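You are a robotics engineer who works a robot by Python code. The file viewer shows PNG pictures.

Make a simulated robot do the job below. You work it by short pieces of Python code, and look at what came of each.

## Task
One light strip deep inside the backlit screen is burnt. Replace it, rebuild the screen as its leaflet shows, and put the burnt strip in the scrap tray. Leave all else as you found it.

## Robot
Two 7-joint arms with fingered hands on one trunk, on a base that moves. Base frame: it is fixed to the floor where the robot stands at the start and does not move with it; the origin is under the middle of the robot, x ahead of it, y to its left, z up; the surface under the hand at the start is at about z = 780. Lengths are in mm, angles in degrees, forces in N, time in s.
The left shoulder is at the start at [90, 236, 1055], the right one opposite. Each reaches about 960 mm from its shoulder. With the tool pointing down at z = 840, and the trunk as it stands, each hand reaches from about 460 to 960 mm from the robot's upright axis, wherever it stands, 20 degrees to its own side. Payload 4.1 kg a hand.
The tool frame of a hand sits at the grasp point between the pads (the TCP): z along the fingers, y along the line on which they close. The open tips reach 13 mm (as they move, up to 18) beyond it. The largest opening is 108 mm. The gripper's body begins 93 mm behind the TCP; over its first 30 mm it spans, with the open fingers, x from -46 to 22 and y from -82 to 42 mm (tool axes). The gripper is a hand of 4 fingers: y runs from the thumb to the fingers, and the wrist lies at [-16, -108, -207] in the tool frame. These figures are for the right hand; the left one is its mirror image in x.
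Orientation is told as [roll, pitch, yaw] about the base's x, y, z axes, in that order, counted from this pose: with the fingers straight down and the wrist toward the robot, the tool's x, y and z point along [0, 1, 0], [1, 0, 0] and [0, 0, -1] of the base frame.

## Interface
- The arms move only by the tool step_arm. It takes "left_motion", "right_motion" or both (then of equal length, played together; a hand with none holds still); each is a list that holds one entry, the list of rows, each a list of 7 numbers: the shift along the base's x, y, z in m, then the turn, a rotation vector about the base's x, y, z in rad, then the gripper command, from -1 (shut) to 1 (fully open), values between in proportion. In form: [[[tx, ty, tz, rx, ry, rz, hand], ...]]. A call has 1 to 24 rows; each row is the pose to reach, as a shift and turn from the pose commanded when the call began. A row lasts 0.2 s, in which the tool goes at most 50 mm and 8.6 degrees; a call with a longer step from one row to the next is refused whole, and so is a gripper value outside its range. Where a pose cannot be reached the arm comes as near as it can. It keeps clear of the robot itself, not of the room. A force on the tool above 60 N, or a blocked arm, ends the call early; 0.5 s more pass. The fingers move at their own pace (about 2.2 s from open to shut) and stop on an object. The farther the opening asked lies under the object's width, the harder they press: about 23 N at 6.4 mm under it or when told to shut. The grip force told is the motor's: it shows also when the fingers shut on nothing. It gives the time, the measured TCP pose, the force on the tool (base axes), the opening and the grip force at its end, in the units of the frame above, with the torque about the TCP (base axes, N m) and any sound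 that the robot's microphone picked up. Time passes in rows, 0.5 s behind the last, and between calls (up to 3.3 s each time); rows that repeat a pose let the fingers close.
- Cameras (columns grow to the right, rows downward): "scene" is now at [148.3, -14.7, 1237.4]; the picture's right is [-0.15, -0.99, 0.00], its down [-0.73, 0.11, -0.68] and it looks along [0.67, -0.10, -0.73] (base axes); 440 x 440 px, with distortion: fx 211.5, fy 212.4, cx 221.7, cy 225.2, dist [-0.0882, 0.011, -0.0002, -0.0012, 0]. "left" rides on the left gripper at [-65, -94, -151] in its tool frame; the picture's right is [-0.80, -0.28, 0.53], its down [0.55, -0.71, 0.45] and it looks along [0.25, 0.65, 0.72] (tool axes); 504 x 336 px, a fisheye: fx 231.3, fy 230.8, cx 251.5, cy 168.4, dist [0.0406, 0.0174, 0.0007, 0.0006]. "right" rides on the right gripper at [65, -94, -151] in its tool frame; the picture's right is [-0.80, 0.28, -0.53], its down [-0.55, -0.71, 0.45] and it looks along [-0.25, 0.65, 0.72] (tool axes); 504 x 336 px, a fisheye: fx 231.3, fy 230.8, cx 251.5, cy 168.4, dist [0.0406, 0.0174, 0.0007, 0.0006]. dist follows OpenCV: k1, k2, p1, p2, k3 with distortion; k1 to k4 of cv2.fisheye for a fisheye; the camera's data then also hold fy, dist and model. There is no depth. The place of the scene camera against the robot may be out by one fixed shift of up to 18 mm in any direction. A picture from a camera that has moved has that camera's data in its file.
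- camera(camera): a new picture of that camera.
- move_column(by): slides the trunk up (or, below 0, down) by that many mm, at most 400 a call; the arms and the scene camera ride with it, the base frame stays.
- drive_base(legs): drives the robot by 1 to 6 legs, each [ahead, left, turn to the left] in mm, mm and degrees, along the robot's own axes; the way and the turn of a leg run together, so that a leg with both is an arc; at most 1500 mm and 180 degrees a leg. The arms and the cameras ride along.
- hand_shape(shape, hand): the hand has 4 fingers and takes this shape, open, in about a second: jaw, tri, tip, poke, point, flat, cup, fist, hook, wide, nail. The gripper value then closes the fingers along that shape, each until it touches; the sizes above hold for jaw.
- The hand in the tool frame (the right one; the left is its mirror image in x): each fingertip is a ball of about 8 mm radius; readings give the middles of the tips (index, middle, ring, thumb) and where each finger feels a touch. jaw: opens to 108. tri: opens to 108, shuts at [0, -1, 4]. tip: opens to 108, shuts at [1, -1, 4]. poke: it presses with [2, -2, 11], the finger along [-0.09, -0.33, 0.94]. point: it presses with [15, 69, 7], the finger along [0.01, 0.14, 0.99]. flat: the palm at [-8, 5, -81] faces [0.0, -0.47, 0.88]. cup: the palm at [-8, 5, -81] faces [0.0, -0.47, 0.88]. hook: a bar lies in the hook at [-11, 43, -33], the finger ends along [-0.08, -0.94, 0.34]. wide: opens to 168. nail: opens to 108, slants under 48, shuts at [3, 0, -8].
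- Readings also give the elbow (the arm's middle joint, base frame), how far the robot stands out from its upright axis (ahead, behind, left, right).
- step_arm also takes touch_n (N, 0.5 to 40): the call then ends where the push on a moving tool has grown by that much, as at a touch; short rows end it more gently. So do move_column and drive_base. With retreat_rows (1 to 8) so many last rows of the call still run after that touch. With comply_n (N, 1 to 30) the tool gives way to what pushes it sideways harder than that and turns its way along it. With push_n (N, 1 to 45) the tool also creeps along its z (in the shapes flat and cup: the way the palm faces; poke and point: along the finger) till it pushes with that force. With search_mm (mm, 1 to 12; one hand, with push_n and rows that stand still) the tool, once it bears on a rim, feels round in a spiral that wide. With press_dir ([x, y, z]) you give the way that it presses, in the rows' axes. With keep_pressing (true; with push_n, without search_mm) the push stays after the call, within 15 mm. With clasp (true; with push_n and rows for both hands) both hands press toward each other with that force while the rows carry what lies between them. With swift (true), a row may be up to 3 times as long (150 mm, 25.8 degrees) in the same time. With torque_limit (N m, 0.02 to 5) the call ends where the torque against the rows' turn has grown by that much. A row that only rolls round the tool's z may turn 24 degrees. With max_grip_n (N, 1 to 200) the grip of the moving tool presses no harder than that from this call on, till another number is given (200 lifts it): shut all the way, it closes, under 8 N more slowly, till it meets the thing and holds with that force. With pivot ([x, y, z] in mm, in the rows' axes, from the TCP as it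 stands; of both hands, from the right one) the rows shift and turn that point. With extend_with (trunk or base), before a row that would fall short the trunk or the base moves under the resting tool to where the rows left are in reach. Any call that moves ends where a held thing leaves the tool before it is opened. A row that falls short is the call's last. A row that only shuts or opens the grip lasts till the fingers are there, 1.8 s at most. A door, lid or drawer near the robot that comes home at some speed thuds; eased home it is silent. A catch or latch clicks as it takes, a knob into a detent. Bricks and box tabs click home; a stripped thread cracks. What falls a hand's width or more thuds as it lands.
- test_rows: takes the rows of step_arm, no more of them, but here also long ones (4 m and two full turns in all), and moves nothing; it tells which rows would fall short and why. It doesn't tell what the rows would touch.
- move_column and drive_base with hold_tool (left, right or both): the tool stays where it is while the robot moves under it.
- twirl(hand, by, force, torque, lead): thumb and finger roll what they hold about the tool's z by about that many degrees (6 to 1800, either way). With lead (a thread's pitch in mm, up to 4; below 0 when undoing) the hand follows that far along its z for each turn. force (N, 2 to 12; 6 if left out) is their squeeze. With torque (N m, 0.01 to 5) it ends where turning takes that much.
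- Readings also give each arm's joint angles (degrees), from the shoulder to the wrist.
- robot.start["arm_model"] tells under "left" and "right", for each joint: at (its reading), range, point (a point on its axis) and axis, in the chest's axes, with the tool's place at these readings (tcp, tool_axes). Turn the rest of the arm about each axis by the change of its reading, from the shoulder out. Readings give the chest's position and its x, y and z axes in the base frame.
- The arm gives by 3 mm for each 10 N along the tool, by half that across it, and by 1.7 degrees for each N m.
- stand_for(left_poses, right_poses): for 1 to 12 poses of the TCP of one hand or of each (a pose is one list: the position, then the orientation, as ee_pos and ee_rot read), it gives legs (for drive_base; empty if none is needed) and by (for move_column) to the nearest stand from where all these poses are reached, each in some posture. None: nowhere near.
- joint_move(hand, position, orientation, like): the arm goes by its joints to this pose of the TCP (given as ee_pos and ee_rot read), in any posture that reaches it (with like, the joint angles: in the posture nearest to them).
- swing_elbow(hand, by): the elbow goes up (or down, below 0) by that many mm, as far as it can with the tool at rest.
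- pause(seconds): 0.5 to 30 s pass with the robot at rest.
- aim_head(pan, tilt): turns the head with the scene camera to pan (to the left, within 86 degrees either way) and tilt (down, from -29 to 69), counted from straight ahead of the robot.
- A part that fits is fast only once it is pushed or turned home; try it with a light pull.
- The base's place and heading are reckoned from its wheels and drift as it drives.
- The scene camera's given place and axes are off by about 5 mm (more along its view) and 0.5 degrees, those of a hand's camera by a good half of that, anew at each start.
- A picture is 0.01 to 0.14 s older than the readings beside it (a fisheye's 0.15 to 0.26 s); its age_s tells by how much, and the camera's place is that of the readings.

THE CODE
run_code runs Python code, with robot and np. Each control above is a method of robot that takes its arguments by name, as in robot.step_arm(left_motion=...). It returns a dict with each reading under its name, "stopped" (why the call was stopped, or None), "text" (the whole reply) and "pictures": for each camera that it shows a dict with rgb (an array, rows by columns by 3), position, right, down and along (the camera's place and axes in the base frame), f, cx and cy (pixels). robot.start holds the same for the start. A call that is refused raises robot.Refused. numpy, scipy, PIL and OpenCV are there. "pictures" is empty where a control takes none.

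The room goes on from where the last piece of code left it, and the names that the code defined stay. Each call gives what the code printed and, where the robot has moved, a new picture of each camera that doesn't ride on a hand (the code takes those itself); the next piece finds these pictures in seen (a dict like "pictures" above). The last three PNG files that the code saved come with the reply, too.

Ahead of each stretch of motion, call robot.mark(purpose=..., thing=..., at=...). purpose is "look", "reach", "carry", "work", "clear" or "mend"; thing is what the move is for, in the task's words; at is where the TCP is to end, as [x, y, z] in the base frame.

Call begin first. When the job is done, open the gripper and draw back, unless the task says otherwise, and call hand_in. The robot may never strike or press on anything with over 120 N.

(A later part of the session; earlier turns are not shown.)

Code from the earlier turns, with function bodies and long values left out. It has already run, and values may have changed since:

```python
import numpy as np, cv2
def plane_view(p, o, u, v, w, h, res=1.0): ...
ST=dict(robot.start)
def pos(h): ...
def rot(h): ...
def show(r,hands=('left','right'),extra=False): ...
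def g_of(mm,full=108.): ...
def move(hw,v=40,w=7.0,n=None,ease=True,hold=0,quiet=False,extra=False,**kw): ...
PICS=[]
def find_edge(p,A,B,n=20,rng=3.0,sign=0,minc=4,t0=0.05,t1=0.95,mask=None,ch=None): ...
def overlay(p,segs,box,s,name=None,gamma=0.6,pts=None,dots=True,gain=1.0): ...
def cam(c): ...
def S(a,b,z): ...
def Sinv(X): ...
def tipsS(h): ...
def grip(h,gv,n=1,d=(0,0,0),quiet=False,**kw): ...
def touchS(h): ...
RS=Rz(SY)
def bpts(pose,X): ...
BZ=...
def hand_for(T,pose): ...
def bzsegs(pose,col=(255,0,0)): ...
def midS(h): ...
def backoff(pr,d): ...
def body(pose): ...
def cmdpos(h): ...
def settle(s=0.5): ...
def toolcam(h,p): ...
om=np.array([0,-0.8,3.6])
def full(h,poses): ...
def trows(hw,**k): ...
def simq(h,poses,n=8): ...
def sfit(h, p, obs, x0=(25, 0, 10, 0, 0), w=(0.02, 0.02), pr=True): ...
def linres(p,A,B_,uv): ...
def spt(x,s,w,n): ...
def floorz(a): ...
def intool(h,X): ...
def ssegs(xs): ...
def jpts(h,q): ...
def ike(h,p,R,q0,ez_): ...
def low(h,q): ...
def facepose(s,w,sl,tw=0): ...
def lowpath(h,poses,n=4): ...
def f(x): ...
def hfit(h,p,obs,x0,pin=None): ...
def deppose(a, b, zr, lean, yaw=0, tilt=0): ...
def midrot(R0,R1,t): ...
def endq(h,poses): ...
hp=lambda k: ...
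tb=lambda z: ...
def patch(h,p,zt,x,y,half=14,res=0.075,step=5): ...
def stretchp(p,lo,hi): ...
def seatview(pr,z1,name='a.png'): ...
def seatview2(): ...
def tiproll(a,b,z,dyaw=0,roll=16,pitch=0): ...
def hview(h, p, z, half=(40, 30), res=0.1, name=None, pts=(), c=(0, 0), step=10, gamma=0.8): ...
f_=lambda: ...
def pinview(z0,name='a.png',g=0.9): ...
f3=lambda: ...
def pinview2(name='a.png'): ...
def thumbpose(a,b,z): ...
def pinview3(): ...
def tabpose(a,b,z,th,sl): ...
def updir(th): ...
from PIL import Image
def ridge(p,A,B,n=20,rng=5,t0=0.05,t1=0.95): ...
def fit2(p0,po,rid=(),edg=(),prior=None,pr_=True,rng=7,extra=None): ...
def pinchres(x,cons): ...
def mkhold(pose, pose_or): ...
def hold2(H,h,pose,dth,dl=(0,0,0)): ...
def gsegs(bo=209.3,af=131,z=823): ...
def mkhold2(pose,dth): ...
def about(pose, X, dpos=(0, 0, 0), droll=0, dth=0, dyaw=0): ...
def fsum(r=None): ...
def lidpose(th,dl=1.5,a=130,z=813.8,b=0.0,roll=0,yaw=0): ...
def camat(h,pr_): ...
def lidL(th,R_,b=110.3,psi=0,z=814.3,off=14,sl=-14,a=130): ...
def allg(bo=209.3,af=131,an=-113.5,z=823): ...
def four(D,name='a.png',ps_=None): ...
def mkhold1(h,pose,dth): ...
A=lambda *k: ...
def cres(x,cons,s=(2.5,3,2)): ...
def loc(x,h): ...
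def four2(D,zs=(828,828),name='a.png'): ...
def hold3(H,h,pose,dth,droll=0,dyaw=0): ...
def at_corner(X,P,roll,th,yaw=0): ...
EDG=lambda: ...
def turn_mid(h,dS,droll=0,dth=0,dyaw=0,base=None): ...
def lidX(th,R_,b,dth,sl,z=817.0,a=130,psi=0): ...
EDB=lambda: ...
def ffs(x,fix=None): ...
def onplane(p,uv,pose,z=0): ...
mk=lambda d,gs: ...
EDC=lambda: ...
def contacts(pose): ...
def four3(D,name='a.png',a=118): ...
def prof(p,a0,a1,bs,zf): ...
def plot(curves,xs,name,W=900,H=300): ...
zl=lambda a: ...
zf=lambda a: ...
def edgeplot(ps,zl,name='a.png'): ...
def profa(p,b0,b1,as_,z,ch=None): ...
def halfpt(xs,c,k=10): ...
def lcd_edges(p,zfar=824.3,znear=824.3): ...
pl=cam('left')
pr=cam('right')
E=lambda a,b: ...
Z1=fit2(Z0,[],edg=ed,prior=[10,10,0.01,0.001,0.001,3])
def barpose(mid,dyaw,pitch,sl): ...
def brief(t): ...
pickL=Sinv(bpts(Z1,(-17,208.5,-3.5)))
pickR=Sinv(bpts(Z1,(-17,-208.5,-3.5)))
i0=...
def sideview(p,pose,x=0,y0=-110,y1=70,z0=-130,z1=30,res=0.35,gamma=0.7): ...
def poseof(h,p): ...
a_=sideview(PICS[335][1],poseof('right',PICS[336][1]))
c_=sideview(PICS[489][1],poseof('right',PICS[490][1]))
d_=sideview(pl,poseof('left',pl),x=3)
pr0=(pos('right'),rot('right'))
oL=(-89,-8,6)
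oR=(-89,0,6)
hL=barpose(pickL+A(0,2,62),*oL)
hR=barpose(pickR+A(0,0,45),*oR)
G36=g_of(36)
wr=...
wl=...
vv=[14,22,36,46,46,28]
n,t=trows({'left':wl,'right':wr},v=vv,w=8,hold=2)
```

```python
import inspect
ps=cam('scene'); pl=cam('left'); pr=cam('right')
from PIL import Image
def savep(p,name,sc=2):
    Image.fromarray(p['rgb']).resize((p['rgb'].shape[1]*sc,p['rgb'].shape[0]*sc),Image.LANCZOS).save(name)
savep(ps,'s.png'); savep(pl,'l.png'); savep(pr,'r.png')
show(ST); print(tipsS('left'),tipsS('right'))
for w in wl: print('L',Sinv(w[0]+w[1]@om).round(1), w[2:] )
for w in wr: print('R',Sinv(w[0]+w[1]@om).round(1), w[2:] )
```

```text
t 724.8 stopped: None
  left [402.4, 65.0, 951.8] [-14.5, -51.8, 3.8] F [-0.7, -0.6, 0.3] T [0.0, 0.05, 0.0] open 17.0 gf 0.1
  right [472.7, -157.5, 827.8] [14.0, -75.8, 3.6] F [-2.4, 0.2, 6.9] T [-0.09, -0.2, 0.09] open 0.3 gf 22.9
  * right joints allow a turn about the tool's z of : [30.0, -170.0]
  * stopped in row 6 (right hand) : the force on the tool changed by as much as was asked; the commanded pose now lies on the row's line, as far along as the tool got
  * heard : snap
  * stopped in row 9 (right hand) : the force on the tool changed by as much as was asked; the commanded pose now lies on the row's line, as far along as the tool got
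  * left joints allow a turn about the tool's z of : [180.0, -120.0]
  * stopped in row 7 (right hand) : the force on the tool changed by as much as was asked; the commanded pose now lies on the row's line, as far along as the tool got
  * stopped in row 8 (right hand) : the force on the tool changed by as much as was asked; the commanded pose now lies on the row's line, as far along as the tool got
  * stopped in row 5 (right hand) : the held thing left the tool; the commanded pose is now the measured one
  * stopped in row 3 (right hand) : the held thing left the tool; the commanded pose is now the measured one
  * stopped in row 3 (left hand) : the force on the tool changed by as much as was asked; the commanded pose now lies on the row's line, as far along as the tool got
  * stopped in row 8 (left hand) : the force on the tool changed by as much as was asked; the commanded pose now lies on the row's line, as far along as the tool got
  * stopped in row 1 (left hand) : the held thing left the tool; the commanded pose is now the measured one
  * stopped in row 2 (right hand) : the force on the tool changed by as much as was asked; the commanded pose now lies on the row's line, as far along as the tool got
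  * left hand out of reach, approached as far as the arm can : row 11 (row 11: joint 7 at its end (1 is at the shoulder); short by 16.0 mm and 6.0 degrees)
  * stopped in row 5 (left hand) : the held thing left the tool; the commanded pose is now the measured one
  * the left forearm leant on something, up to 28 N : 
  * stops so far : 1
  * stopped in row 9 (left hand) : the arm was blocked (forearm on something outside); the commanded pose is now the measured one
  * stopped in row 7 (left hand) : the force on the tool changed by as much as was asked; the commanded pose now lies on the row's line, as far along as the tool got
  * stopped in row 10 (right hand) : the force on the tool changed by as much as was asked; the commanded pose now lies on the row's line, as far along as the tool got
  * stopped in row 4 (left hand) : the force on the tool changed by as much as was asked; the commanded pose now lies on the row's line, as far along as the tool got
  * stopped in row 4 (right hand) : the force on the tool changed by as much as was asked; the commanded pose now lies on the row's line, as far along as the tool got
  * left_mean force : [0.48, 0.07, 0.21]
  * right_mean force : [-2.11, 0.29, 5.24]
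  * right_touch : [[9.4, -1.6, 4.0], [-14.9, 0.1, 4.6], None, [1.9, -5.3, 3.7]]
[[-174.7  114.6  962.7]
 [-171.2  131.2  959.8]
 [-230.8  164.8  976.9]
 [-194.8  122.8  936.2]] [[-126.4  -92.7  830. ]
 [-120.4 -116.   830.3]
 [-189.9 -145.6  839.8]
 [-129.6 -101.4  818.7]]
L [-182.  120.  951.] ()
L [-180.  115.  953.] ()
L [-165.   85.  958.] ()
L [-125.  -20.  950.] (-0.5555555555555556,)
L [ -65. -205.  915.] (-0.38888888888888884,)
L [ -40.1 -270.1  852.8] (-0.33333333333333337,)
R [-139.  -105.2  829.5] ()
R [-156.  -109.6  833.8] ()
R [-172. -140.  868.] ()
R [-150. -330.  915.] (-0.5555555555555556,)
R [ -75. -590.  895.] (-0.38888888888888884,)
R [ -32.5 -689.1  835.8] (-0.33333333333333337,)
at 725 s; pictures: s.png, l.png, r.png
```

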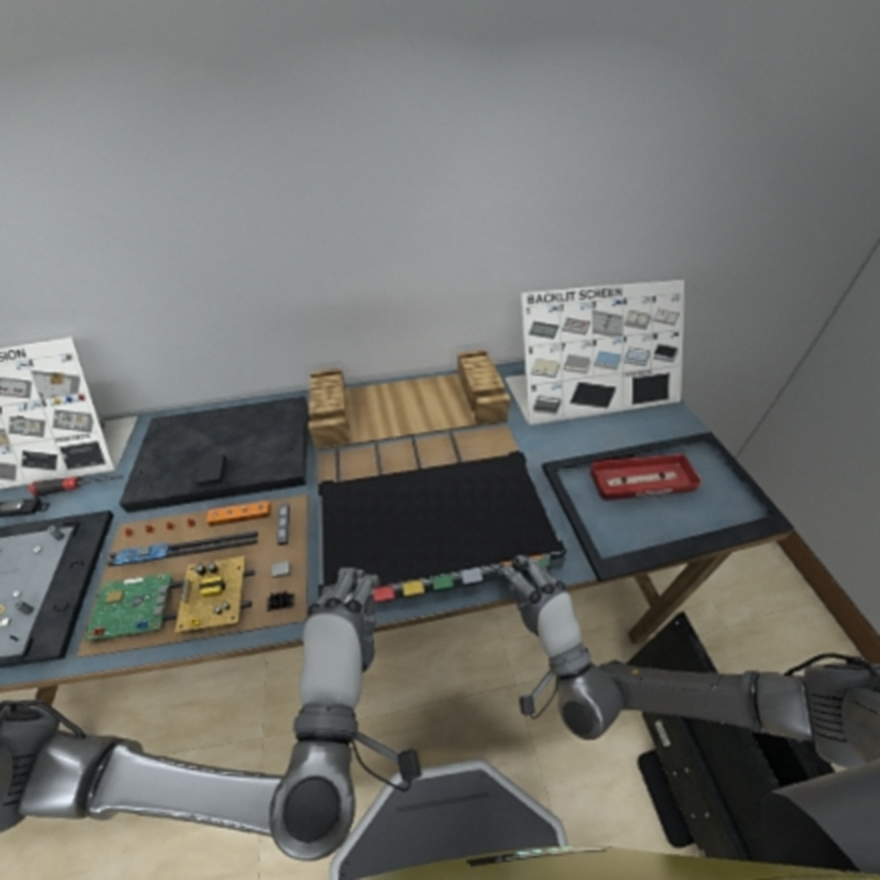

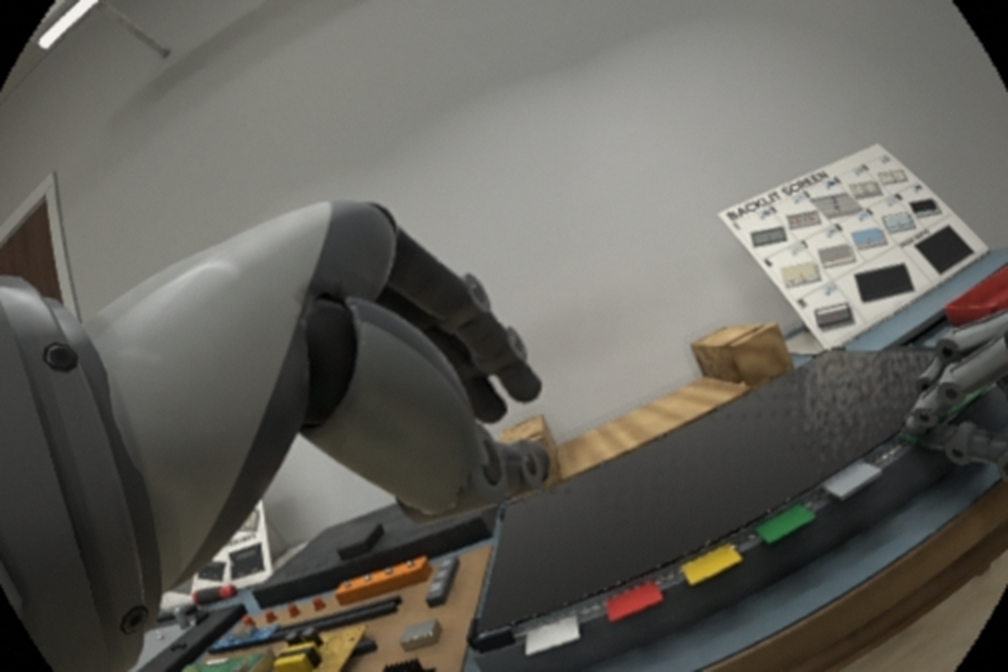

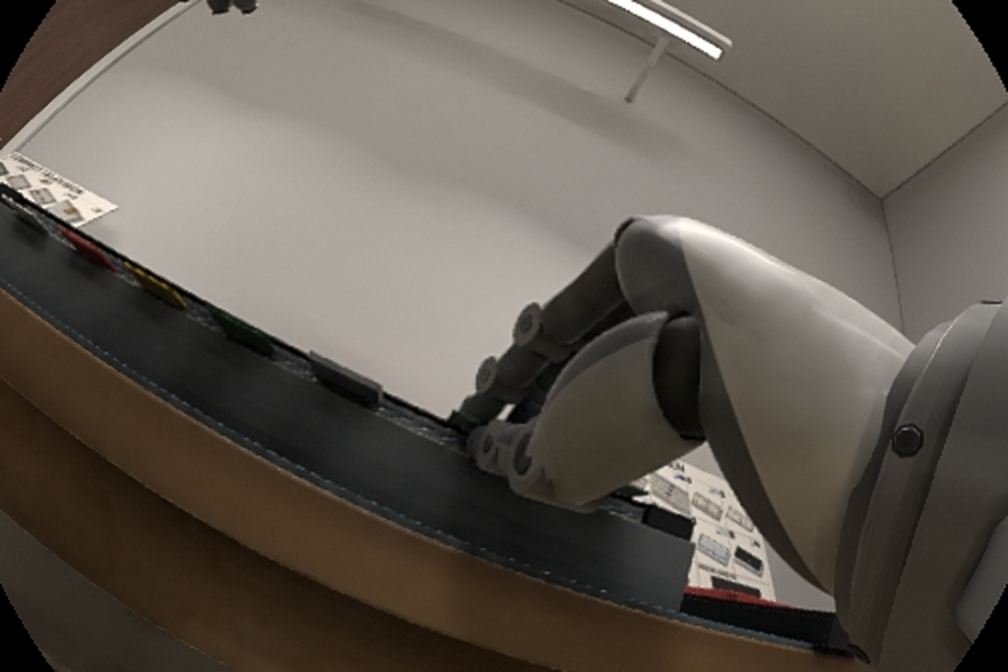

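```python
robot.mark(purpose='clear',thing='LCD panel',at=[float(k) for k in wr[1][0]])
r=grip('right',g_of(17),n=1)
print(touchS('right'))
ps=cam('scene'); print(lcd_edges(ps))
print(trows({'left':wl,'right':wr},v=vv,w=8,hold=2))
pr=cam('right'); savep(pr,'r.png')
```

```text
t 727.8 stopped: None
  right [471.5, -157.7, 828.4] [14.0, -75.8, 3.6] F [0.0, 0.9, -0.2] T [-0.01, -0.01, 0.04] open 17.0 gf 0.1
  * left_mean force : [-0.05, 0.04, -0.02]
  * right_mean force : [0.02, 0.2, -0.33]
  * right joints allow a turn about the tool's z of : [30.0, -180.0]
  * stops so far : 1
[[-125.4  -92.   843.5]
 [-120.7 -111.6  842.5]
 [-181.7 -143.1  834.1]
 [-131.7 -102.   810.8]]
None
{'far': [127.7, 128.2], 'left': [206.1, 206.5], 'right': [-208.4, -207.5]}
(23, ['every row is in reach'])
at 728 s; pictures: scene, r.png
```

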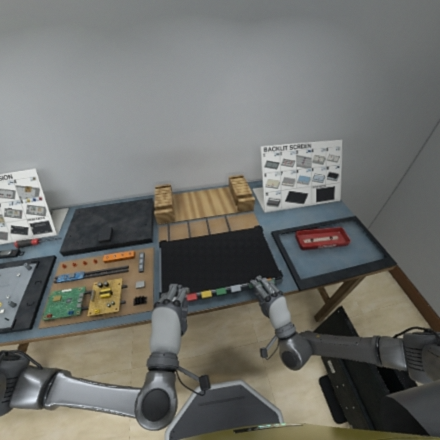

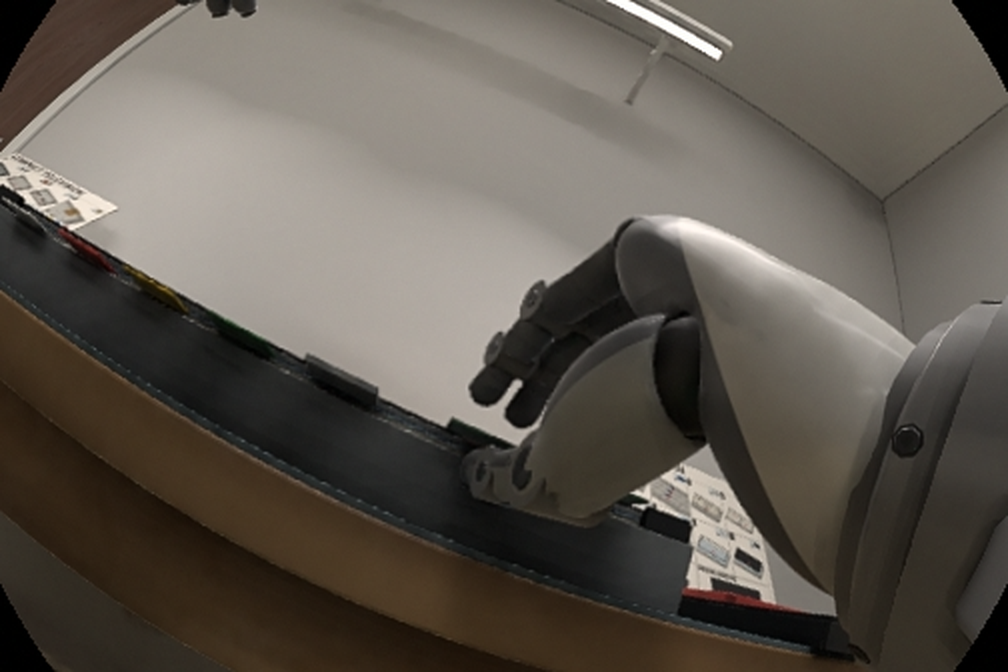

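```python
PL=barpose(pickL,*oL); PR=barpose(pickR,*oR)
Rz1,tz1=body(Z1)
def relT(P): return (P[1].T@Rz1, P[1].T@(tz1-P[0]))
TB={'left':relT(PL),'right':relT(PR)}
path=[Z1, Z1+[0,0,30,0,0,0], np.array([-15,-440,865,0,0,0.8]), np.array([-5,-240,870,0,0,.5]), np.array([1,-30,860,0,0,0]), np.array([1,0,836,0,0,0])]
for h,w in (('left',wl),('right',wr)):
    ps_=[k[:2] for k in w]+[hand_for(TB[h],p) for p in path]
    print(h,brief(full(h,ps_)))
    print([Sinv(k[0]+k[1]@om).round(1).tolist() for k in ps_[-6:]])
```

```text
left ['every row is in reach']
[[-40.1, -272.1, 790.8], [-40.1, -272.1, 820.8], [-34.9, -231.8, 861.5], [-23.8, -31.7, 866.5], [-16.0, 178.5, 856.5], [-16.0, 208.5, 832.5]]
right ['every row is in reach']
[[-32.5, -689.1, 790.8], [-32.5, -689.1, 820.8], [-29.1, -648.7, 861.5], [-20.2, -448.6, 866.5], [-16.0, -238.5, 856.5], [-16.0, -208.5, 832.5]]
at 728 s; pictures: scene
```

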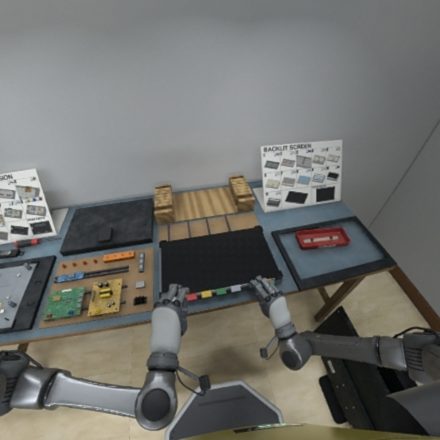

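```python
robot.mark(purpose='reach',thing='bezel',at=[float(k) for k in PR[0]])
r=move({'left':wl,'right':wr},v=vv,w=8,hold=2)
ps=cam('scene'); pl=cam('left'); pr=cam('right')
print(lcd_edges(ps)); print(tipsS('left'),tipsS('right'))
savep(pl,'l.png'); savep(pr,'r.png')
```

```text
t 733.5 stopped: None
  left [570.2, -322.3, 856.4] [5.9, -8.2, -85.6] F [0.0, 0.8, -0.1] T [-0.01, 0.0, -0.02] open 32.6 gf 0.0
  right [605.7, -739.9, 836.3] [5.8, 0.3, -85.9] F [0.5, -0.1, -1.0] T [-0.02, -0.02, 0.02] open 35.1 gf 0.1
  * left_mean force : [-0.01, -0.04, -0.14]
  * right_mean force : [0.0, -0.25, 0.0]
  * left joints allow a turn about the tool's z of : [20.0, -90.0]
  * right joints allow a turn about the tool's z of : [30.0, -60.0]
  * stops so far : 1
{'far': [126.8, 136.9], 'left': [206.6, 207.1], 'right': [-205.2, -208.3]}
[[ -50.7 -298.9  854.6]
 [ -31.1 -297.1  856.7]
 [ -20.7 -256.1  916.5]
 [ -39.8 -248.   850.1]] [[ -22.  -716.9  833.6]
 [ -39.2 -718.1  832.3]
 [ -63.6 -685.5  892.9]
 [ -33.8 -665.9  833.6]]
at 734 s; pictures: scene, l.png, r.png
```

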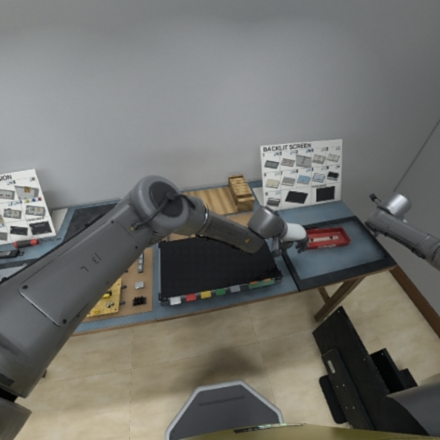

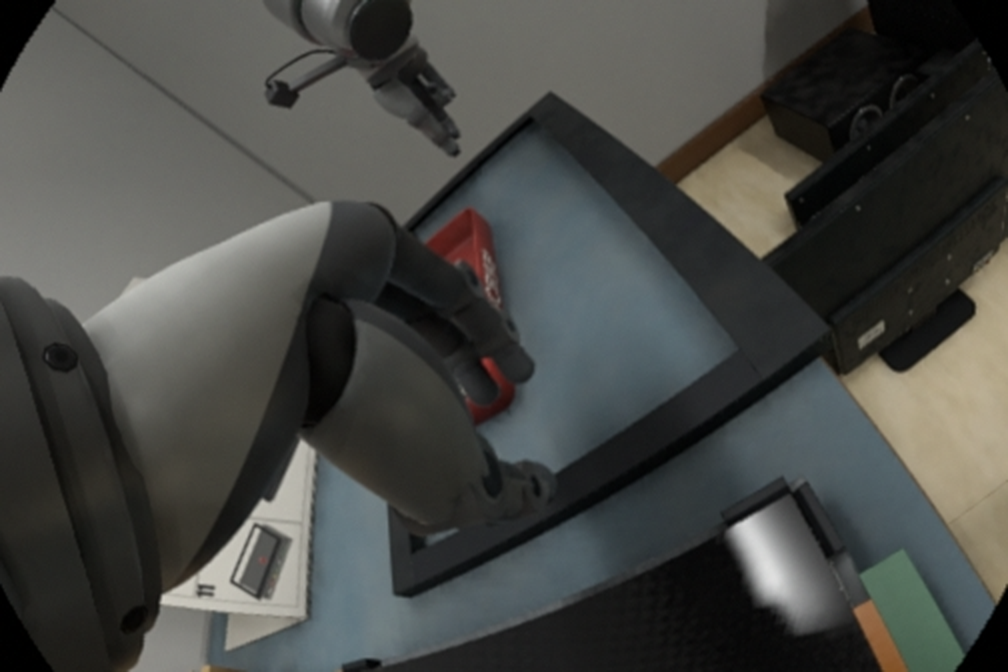

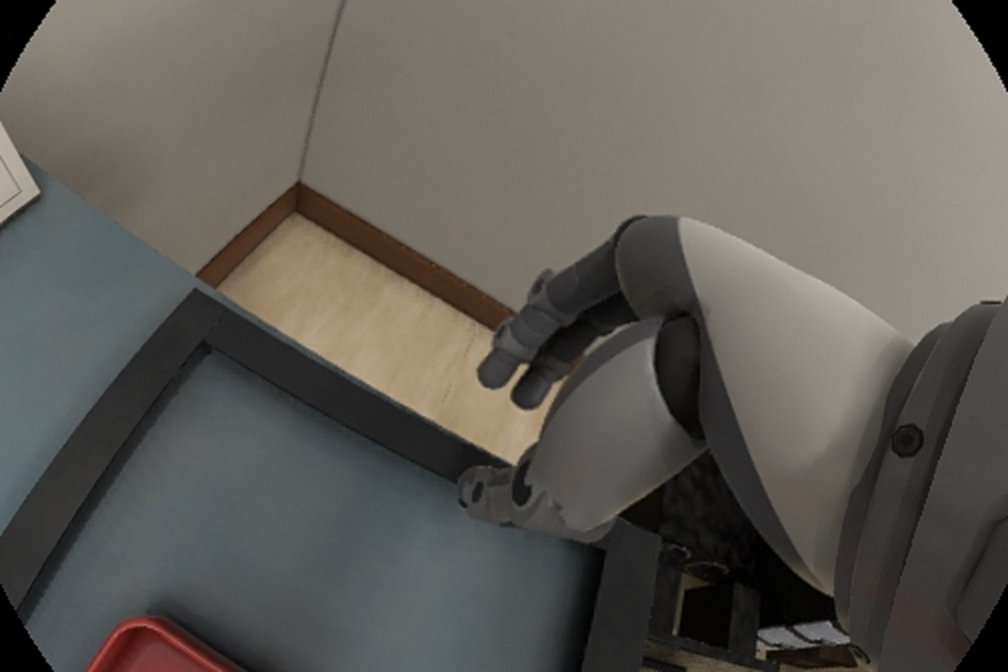

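```python
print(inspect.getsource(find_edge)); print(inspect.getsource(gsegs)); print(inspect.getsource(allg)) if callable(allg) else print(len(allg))
overlay(pl,bzsegs(Z1),(170,30,504,336),3,'l.png',gamma=0.55)
overlay(pr,bzsegs(Z1),(0,110,380,336),3,'r.png',gamma=0.55)
```

```text
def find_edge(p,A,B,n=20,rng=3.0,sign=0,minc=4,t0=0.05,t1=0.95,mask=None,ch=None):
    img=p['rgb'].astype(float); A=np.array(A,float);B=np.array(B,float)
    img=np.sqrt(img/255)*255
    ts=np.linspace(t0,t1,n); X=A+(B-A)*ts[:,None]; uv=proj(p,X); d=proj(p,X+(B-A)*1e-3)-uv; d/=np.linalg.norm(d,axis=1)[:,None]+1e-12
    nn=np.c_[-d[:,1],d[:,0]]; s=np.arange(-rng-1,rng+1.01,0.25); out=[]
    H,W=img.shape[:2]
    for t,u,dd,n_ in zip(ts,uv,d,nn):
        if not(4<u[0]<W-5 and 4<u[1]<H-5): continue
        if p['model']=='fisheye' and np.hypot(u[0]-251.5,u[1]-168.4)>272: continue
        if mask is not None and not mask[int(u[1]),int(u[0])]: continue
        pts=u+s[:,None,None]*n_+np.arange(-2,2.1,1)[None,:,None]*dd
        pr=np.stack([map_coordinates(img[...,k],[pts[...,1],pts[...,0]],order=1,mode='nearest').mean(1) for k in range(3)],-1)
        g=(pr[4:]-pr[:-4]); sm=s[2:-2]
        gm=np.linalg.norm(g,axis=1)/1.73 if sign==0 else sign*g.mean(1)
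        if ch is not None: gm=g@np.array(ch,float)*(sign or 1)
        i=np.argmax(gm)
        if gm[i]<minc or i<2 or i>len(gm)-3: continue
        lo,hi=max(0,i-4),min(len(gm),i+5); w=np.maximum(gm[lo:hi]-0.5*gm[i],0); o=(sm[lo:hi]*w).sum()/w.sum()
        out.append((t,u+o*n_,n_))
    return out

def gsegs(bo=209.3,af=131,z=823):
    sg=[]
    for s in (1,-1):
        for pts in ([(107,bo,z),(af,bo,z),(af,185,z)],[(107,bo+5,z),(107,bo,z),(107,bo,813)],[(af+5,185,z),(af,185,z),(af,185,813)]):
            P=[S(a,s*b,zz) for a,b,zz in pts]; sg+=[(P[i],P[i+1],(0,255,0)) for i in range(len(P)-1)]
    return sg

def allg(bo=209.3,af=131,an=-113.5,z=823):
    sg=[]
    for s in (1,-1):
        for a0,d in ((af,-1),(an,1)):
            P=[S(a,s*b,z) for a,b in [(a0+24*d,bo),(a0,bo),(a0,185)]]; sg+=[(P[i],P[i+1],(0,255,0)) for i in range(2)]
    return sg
at 734 s; pictures: l.png, r.png
```

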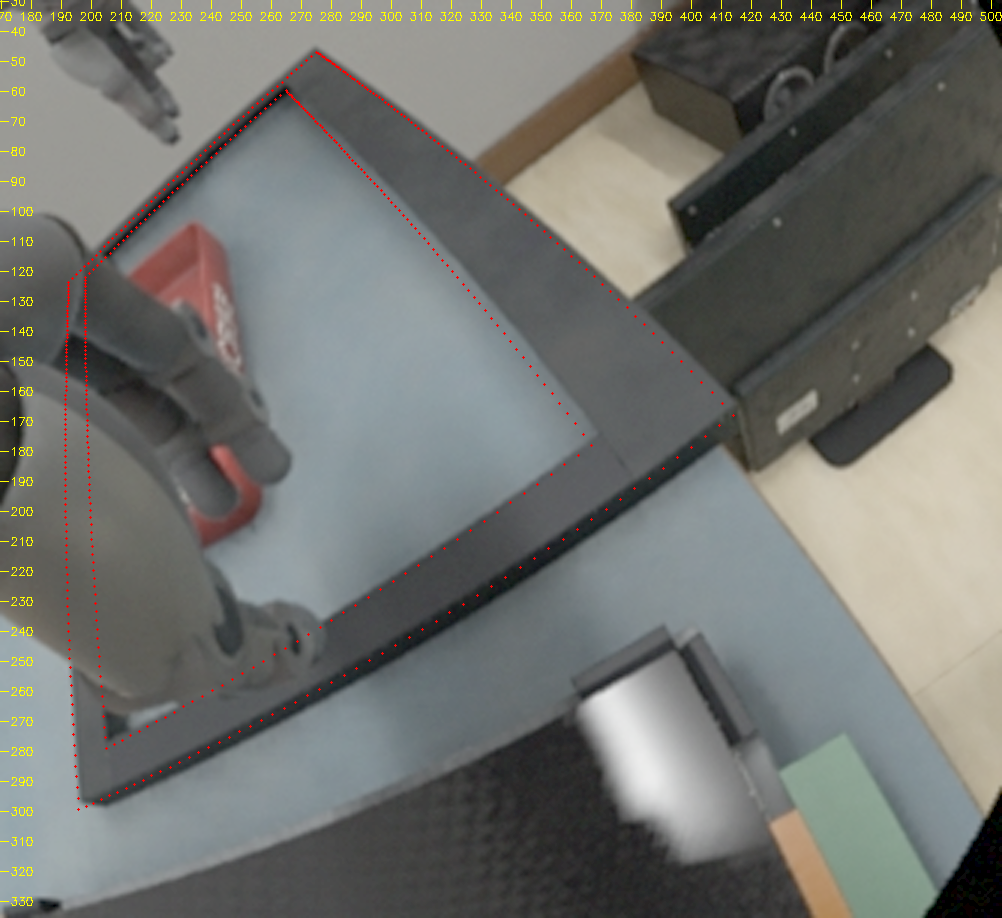

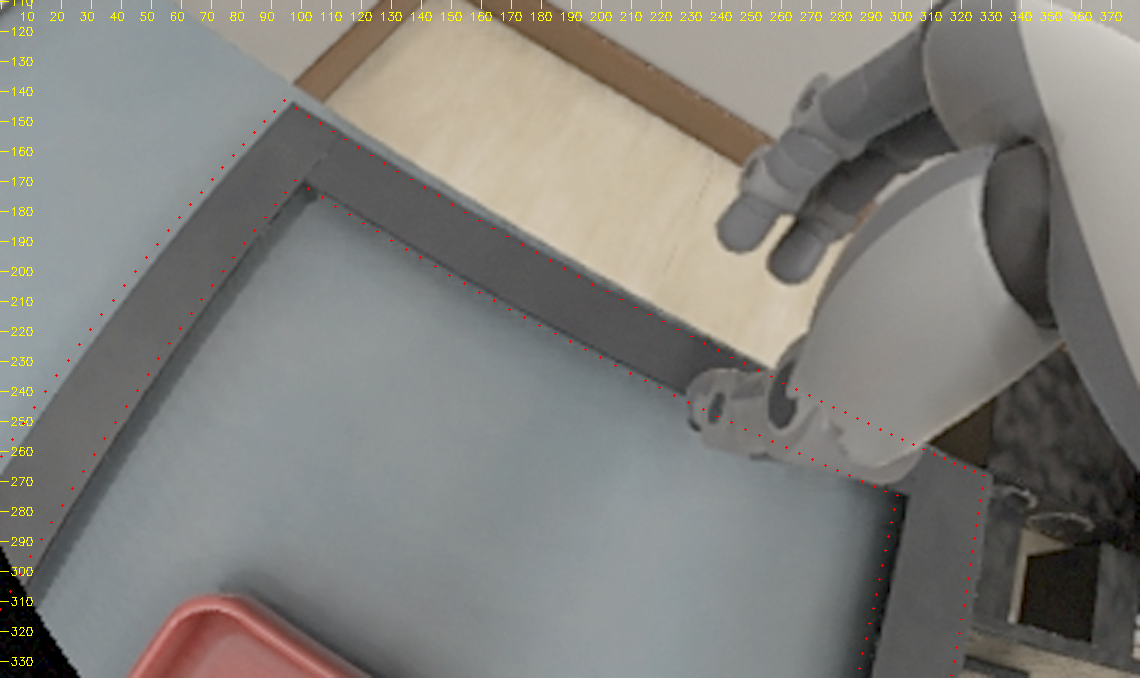

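```python
def E(a,b,t0=0.05,t1=0.95,**k): return (BZ[a],BZ[b],dict(t0=t0,t1=t1,**k))
Zg=Z1+[-3,0,0,0,0,0]
eL=[(pl,*E('onr','onl',0.5,0.98)),(pl,*E('inr','inl',0.1,0.95)),(pl,*E('inl','ifl',0.03,0.4)),(pl,*E('ofl','ofr',0.0,0.07)),(pl,*E('onr','ofr',0.05,0.6))]
eR=[(pr,*E('ofl','ofr',0.75,0.99)),(pr,*E('ofr','onr',0.03,0.45)),(pr,*E('ifr','inr',0.03,0.45)),(pr,*E('inr','inl',0.02,0.12)),(pr,*E('onr','onl',0.02,0.12))]
pri=[10,10,0.01,0.01,0.01,2]
ZL=fit2(Zg,[],edg=eL,prior=pri); ZR=fit2(Zg,[],edg=eR,prior=pri); ZB=fit2(Zg,[],edg=eL+eR,prior=pri)
for Z in (ZL,ZR,ZB): print(Sinv(bpts(Z,(-17,208.5,0))).round(1),Sinv(bpts(Z,(-17,-208.5,0))).round(1))
overlay(pl,bzsegs(ZL)+[(S(*a),S(*b),(0,255,0)) for a,b in [((-113.5,-209.3,823),(131,-209.3,823)),((-119.5,-215.5,812.3),(136,-215.5,812.3)),((-113.5,-209.3,823),(-113.5,-150,823))]],(170,130,504,336),3,'l.png',gamma=0.55)
overlay(pr,bzsegs(ZR),(0,110,380,336),3,'r.png',gamma=0.55)
```

```text
pose [ -23.1 -482.7  794.3    0.    -0.     0.6] pts [] edges [(10, -0.3), (8, 0.6), (10, 0.1), (10, 0.7), (10, -1.3)]
pose [ -21.7 -480.8  794.3   -0.     0.     0.5] pts [] edges [(10, 1.3), (6, 0.2), (10, -0.1), (10, 1.0), (10, 0.3)]
pose [ -22.7 -481.7  794.3   -0.     0.     0.9] pts [] edges [(10, -0.3), (8, 0.8), (10, -0.5), (10, 0.9), (10, -1.5), (10, 1.3), (5, -0.1), (10, -0.6), (10, 1.1), (10, 0.4)]
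[ -42.4 -274.4  794.3] [ -37.8 -691.4  794.3]
[ -40.6 -272.5  794.3] [ -36.7 -689.5  794.3]
[ -43.  -273.5  794.3] [ -36.4 -690.4  794.3]
at 734 s; pictures: l.png, r.png
```

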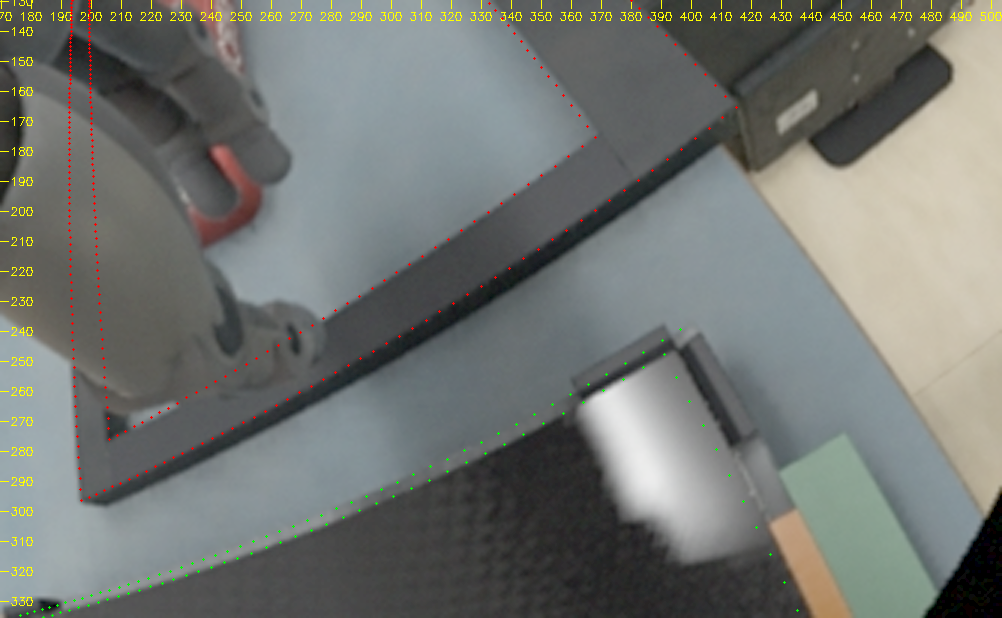

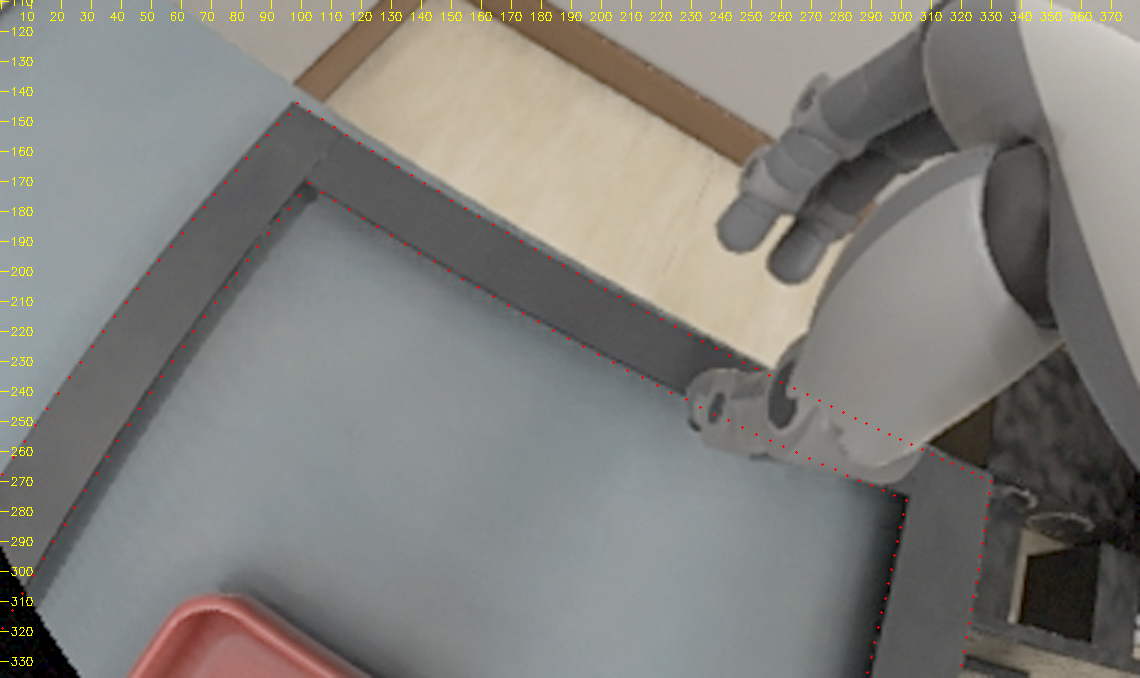

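```python
for h in ('left','right'):
    print(h,'cmd-pos',(RS.T@(cmdpos(h)-pos(h))).round(1),ST[h+'_fingertips'],ST[h+'_joint angles'],'mid',midS(h).round(1),Sinv(pos(h)+rot(h)@om).round(1))
print(om)
pickL=np.array([-42.4,-274.2,791.3]); pickR=np.array([-36.3,-688.5,794.3])
PL=barpose(pickL,*oL); PR=barpose(pickR,*oR)
for h,P in (('left',PL),('right',PR)):
    print(h,Sinv(P[0]+np.array(ST[h+'_fingertips'])@P[1].T).round(1).tolist())
print(trows({'left':[PL],'right':[PR]},v=14))
```

```text
left cmd-pos [0. 0. 0.] [[-10.1, 25.3, 4.4], [9.7, 24.1, 4.2], [27.4, -7.8, -59.3], [1.9, -25.6, 2.9]] [86.6, -4.8, -122.6, 58.8, 32.1, 2.7, 66.4] mid [ -40.4 -273.   852.9] [ -41.2 -272.7  852.7]
right cmd-pos [0. 0. 0.] [[8.5, 25.1, 3.4], [-8.8, 26.1, 3.0], [-26.6, -7.1, -59.6], [-2.7, -26.0, 2.6]] [28.3, 60.9, -42.7, 61.5, 33.2, -65.1, 104.0] mid [ -32.2 -691.7  833.3] [ -30.7 -691.1  832.7]
[ 0.  -0.8  3.6]
left [[-51.9, -300.5, 793.1], [-32.3, -298.6, 795.2], [-22.0, -257.8, 855.1], [-41.0, -249.5, 788.7]]
right [[-27.4, -714.2, 795.4], [-44.6, -715.5, 794.0], [-69.5, -682.8, 854.4], [-39.5, -663.4, 795.0]]
(6, ['every row is in reach'])
at 734 s; pictures: scene
```

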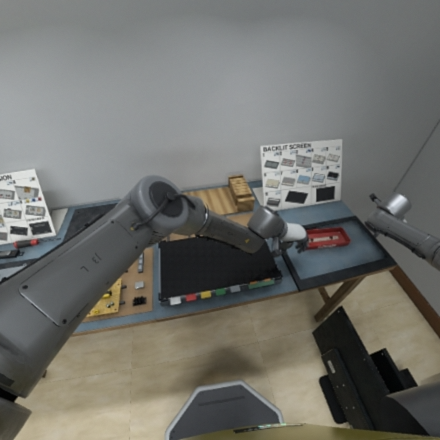

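```python
pri=[10,10,5,0.01,0.01,2]
ZL2=fit2(ZL,[],edg=eL,prior=pri); ZR2=fit2(ZR,[],edg=eR,prior=pri)
for Z in (ZL2,ZR2): print(Sinv(bpts(Z,(-17,208.5,0))).round(1),Sinv(bpts(Z,(-17,-208.5,0))).round(1))
pri=[10,10,5,1,1,2]
ZL3=fit2(ZL,[],edg=eL,prior=pri); ZR3=fit2(ZR,[],edg=eR,prior=pri)
for Z in (ZL3,ZR3): print(Sinv(bpts(Z,(-17,208.5,0))).round(1),Sinv(bpts(Z,(-17,-208.5,0))).round(1))
r=settle(0.5); show(r)
print(tipsS('left'),tipsS('right'))
```

```text
pose [ -22.7 -481.3  796.    -0.    -0.     0.9] pts [] edges [(10, -0.7), (8, 0.7), (10, 0.1), (10, -0.1), (9, -0.8)]
pose [ -22.9 -480.9  796.1   -0.     0.     1.1] pts [] edges [(10, 0.0), (7, 0.2), (10, -0.3), (10, 0.3), (10, -0.4)]
[ -43.  -273.1  796. ] [ -36.4 -690.   796. ]
[ -44.  -272.8  796.1] [ -35.9 -689.7  796.2]
pose [ -22.9 -482.7  796.1   -0.5   -0.8    1. ] pts [] edges [(10, -0.5), (8, 0.5), (10, 0.1), (10, 0.1), (9, -0.1)]
pose [ -24.  -480.4  796.2   -0.1   -0.7    1.1] pts [] edges [(10, 0.0), (5, -0.0), (10, -0.1), (10, 0.1), (10, -0.1)]
[ -43.7 -274.5  794. ] [ -36.1 -691.4  797.8]
[ -45.2 -272.3  795.7] [ -36.9 -689.2  796.2]
t 734.1 stopped: None
  left [570.6, -322.2, 856.3] [6.0, -8.2, -85.6] F [0.1, 0.8, 0.6] T [0.05, -0.02, 0.01] open 32.6 gf 0.1
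  right [605.8, -739.8, 836.1] [5.8, 0.3, -85.9] F [-1.0, 0.0, -0.1] T [-0.03, -0.02, 0.01] open 35.1 gf 0.1
  * left_mean force : [-0.09, -0.15, -0.2]
  * right_mean force : [-0.23, 0.01, 0.0]
  * stops so far : 1
[[ -50.3 -298.8  854.5]
 [ -30.7 -297.   856.6]
 [ -20.4 -256.   916.4]
 [ -39.4 -247.9  850. ]] [[ -21.8 -716.8  833.4]
 [ -39.1 -718.   832.1]
 [ -63.5 -685.4  892.7]
 [ -33.7 -665.8  833.4]]
at 734 s; pictures: scene
```

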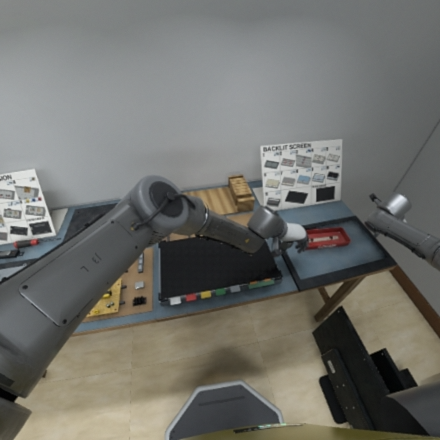

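```python
pickL=np.array([-43.0,-273.2,791.5]); pickR=np.array([-36.2,-689.0,792.4])
PL=barpose(pickL,*oL); PR=barpose(pickR,*oR)
robot.mark(purpose='reach',thing='bezel',at=[float(k) for k in PR[0]])
r=move({'left':[PL],'right':[PR]},v=8,hold=2,touch_n=5)
print(tipsS('left'),tipsS('right'),touchS('left'),touchS('right'))
pl=cam('left'); pr=cam('right'); ps=cam('scene')
ZB2=np.array([-22.9,-481.3,795.2,0,0,1.0])
overlay(pl,bzsegs(ZB2),(170,30,504,336),3,'l.png',gamma=0.55)
overlay(pr,bzsegs(ZB2),(0,60,380,336),3,'r.png',gamma=0.55)
```

```text
t 737.4 stopped: stopped in row 10 (left hand): the force on the tool changed by as much as was asked; the commanded pose now lies on the row's line, as far along as the tool got
  left [570.0, -320.7, 798.0] [5.9, -7.6, -85.6] F [0.7, 0.0, 0.3] T [-0.01, 0.0, 0.0] open 32.7 gf 0.1
  right [600.1, -738.3, 797.6] [6.1, -0.1, -85.4] F [-0.9, 1.0, 0.2] T [0.01, -0.02, 0.01] open 35.1 gf 0.0
  * left joints allow a turn about the tool's z of : [10.0, -70.0]
  * right joints allow a turn about the tool's z of : [30.0, -60.0]
  * stops so far : 1
  * stopped in row 10 (left hand) : the force on the tool changed by as much as was asked; the commanded pose now lies on the row's line, as far along as the tool got
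[[ -50.8 -297.3  796. ]
 [ -31.2 -295.5  798. ]
 [ -20.8 -255.1  858.2]
 [ -39.9 -246.3  791.9]] [[ -27.2 -714.9  795.2]
 [ -44.4 -716.3  793.7]
 [ -69.5 -683.5  854. ]
 [ -39.5 -664.   794.7]] None None
at 737 s; pictures: scene, l.png, r.png
```

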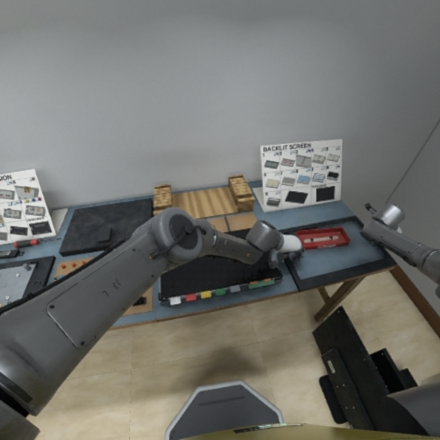

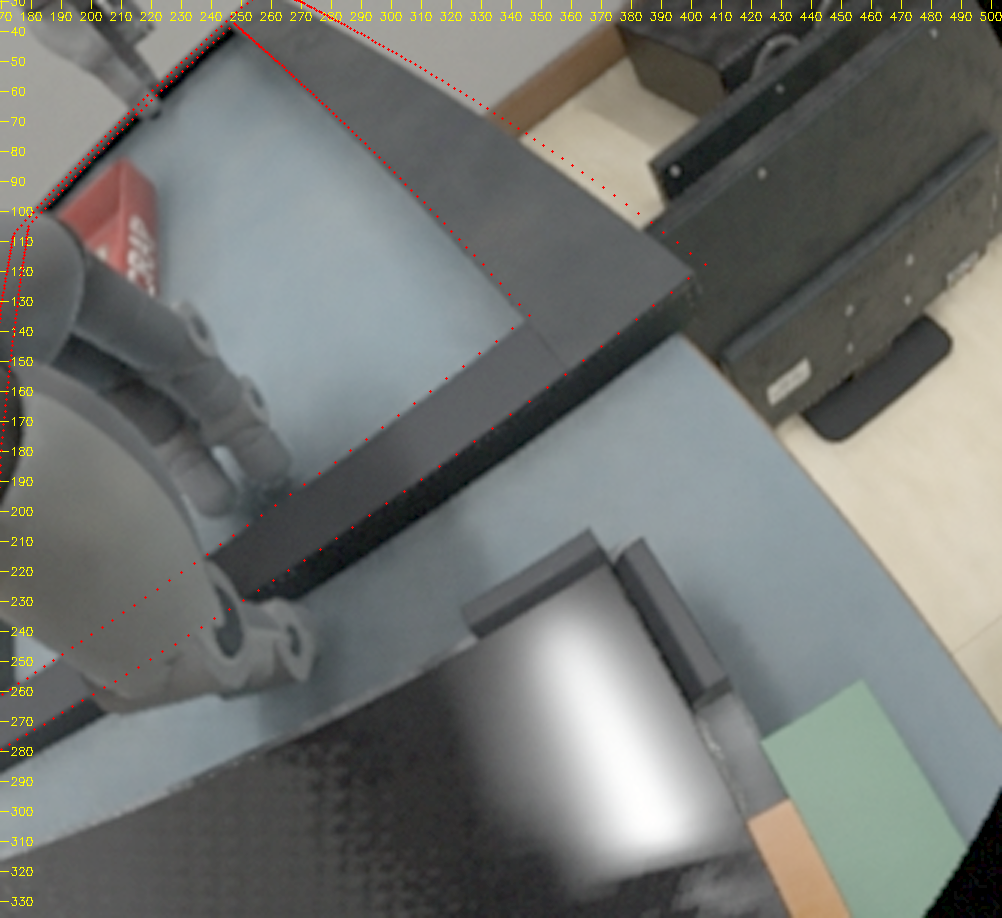

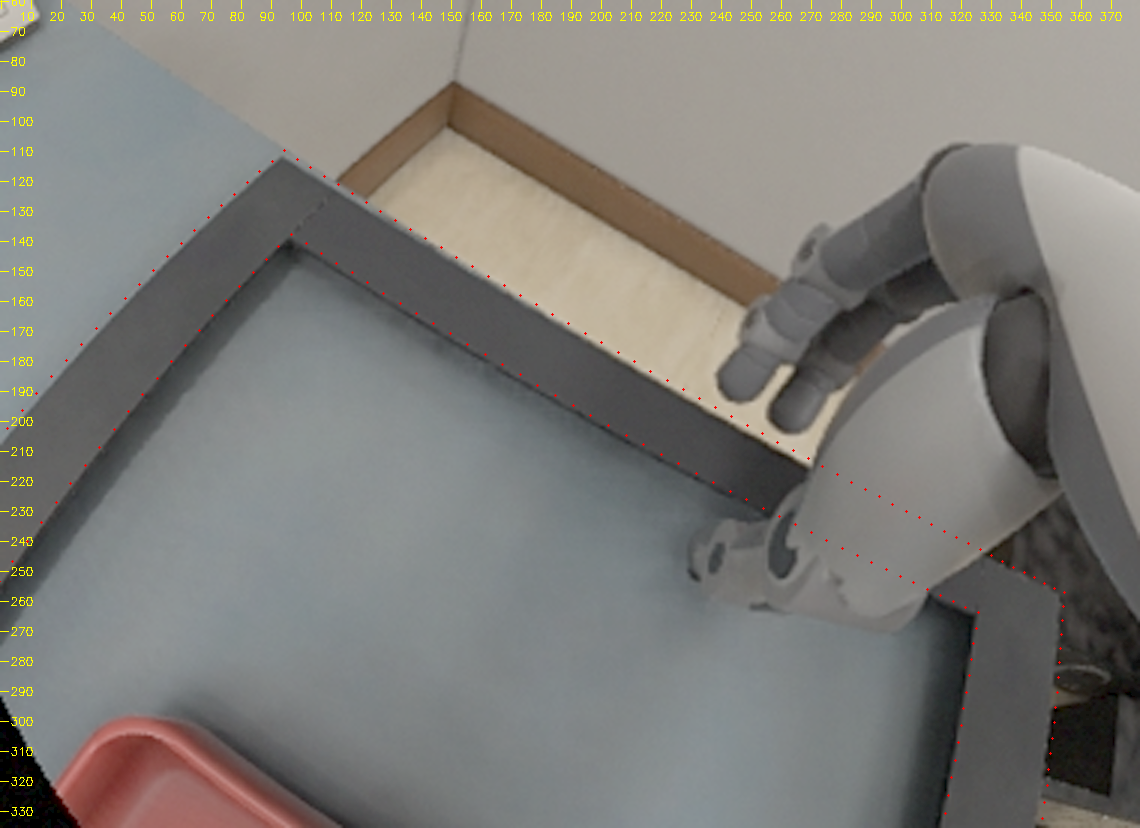

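```python
eL=[(pl,*E('onr','onl',0.55,0.98)),(pl,*E('inr','inl',0.1,0.95)),(pl,*E('inl','ifl',0.03,0.35)),(pl,*E('onr','ofr',0.05,0.3))]
eR=[(pr,*E('ofl','ofr',0.75,0.99)),(pr,*E('ofr','onr',0.03,0.5)),(pr,*E('ifr','inr',0.03,0.55)),(pr,*E('inr','inl',0.02,0.12)),(pr,*E('onr','onl',0.02,0.12))]
pri=[10,10,5,0.3,0.3,2]
ZL2=fit2(ZB2+[1,0,0,0,0,0],[],edg=[(p,a,b,{**k,'rng':4}) for p,a,b,k in eL],prior=pri); ZR2=fit2(ZB2,[],edg=eR,prior=pri)
for Z in (ZL2,ZR2): print(Sinv(bpts(Z,(-17,208.5,0))).round(1),Sinv(bpts(Z,(-17,-208.5,0))).round(1))
print(midS('left'),midS('right'))
overlay(pl,bzsegs(ZL2),(170,30,504,336),3,'l.png',gamma=0.55,pts=[S(*k) for k in tipsS('left')])
overlay(pr,bzsegs(ZR2),(0,60,380,336),3,'r.png',gamma=0.55,pts=[S(*k) for k in tipsS('right')]);
```

```text
pose [ -21.4 -485.5  790.1   -0.     0.1    1. ] pts [] edges [(10, -0.1), (10, 0.1), (9, -0.0), (10, 0.4)]
pose [ -24.  -480.   793.6   -0.1   -0.3    1.1] pts [] edges [(9, 0.0), (10, 0.4), (10, -0.5), (10, 0.1), (10, -0.3)]
[ -42.1 -277.3  790. ] [ -34.6 -694.2  790.2]
[ -44.9 -271.9  793.1] [ -37.  -688.8  793.8]
[ -40.47 -271.33  794.48] [ -37.66 -689.82  794.56]
at 737 s; pictures: l.png, r.png
```

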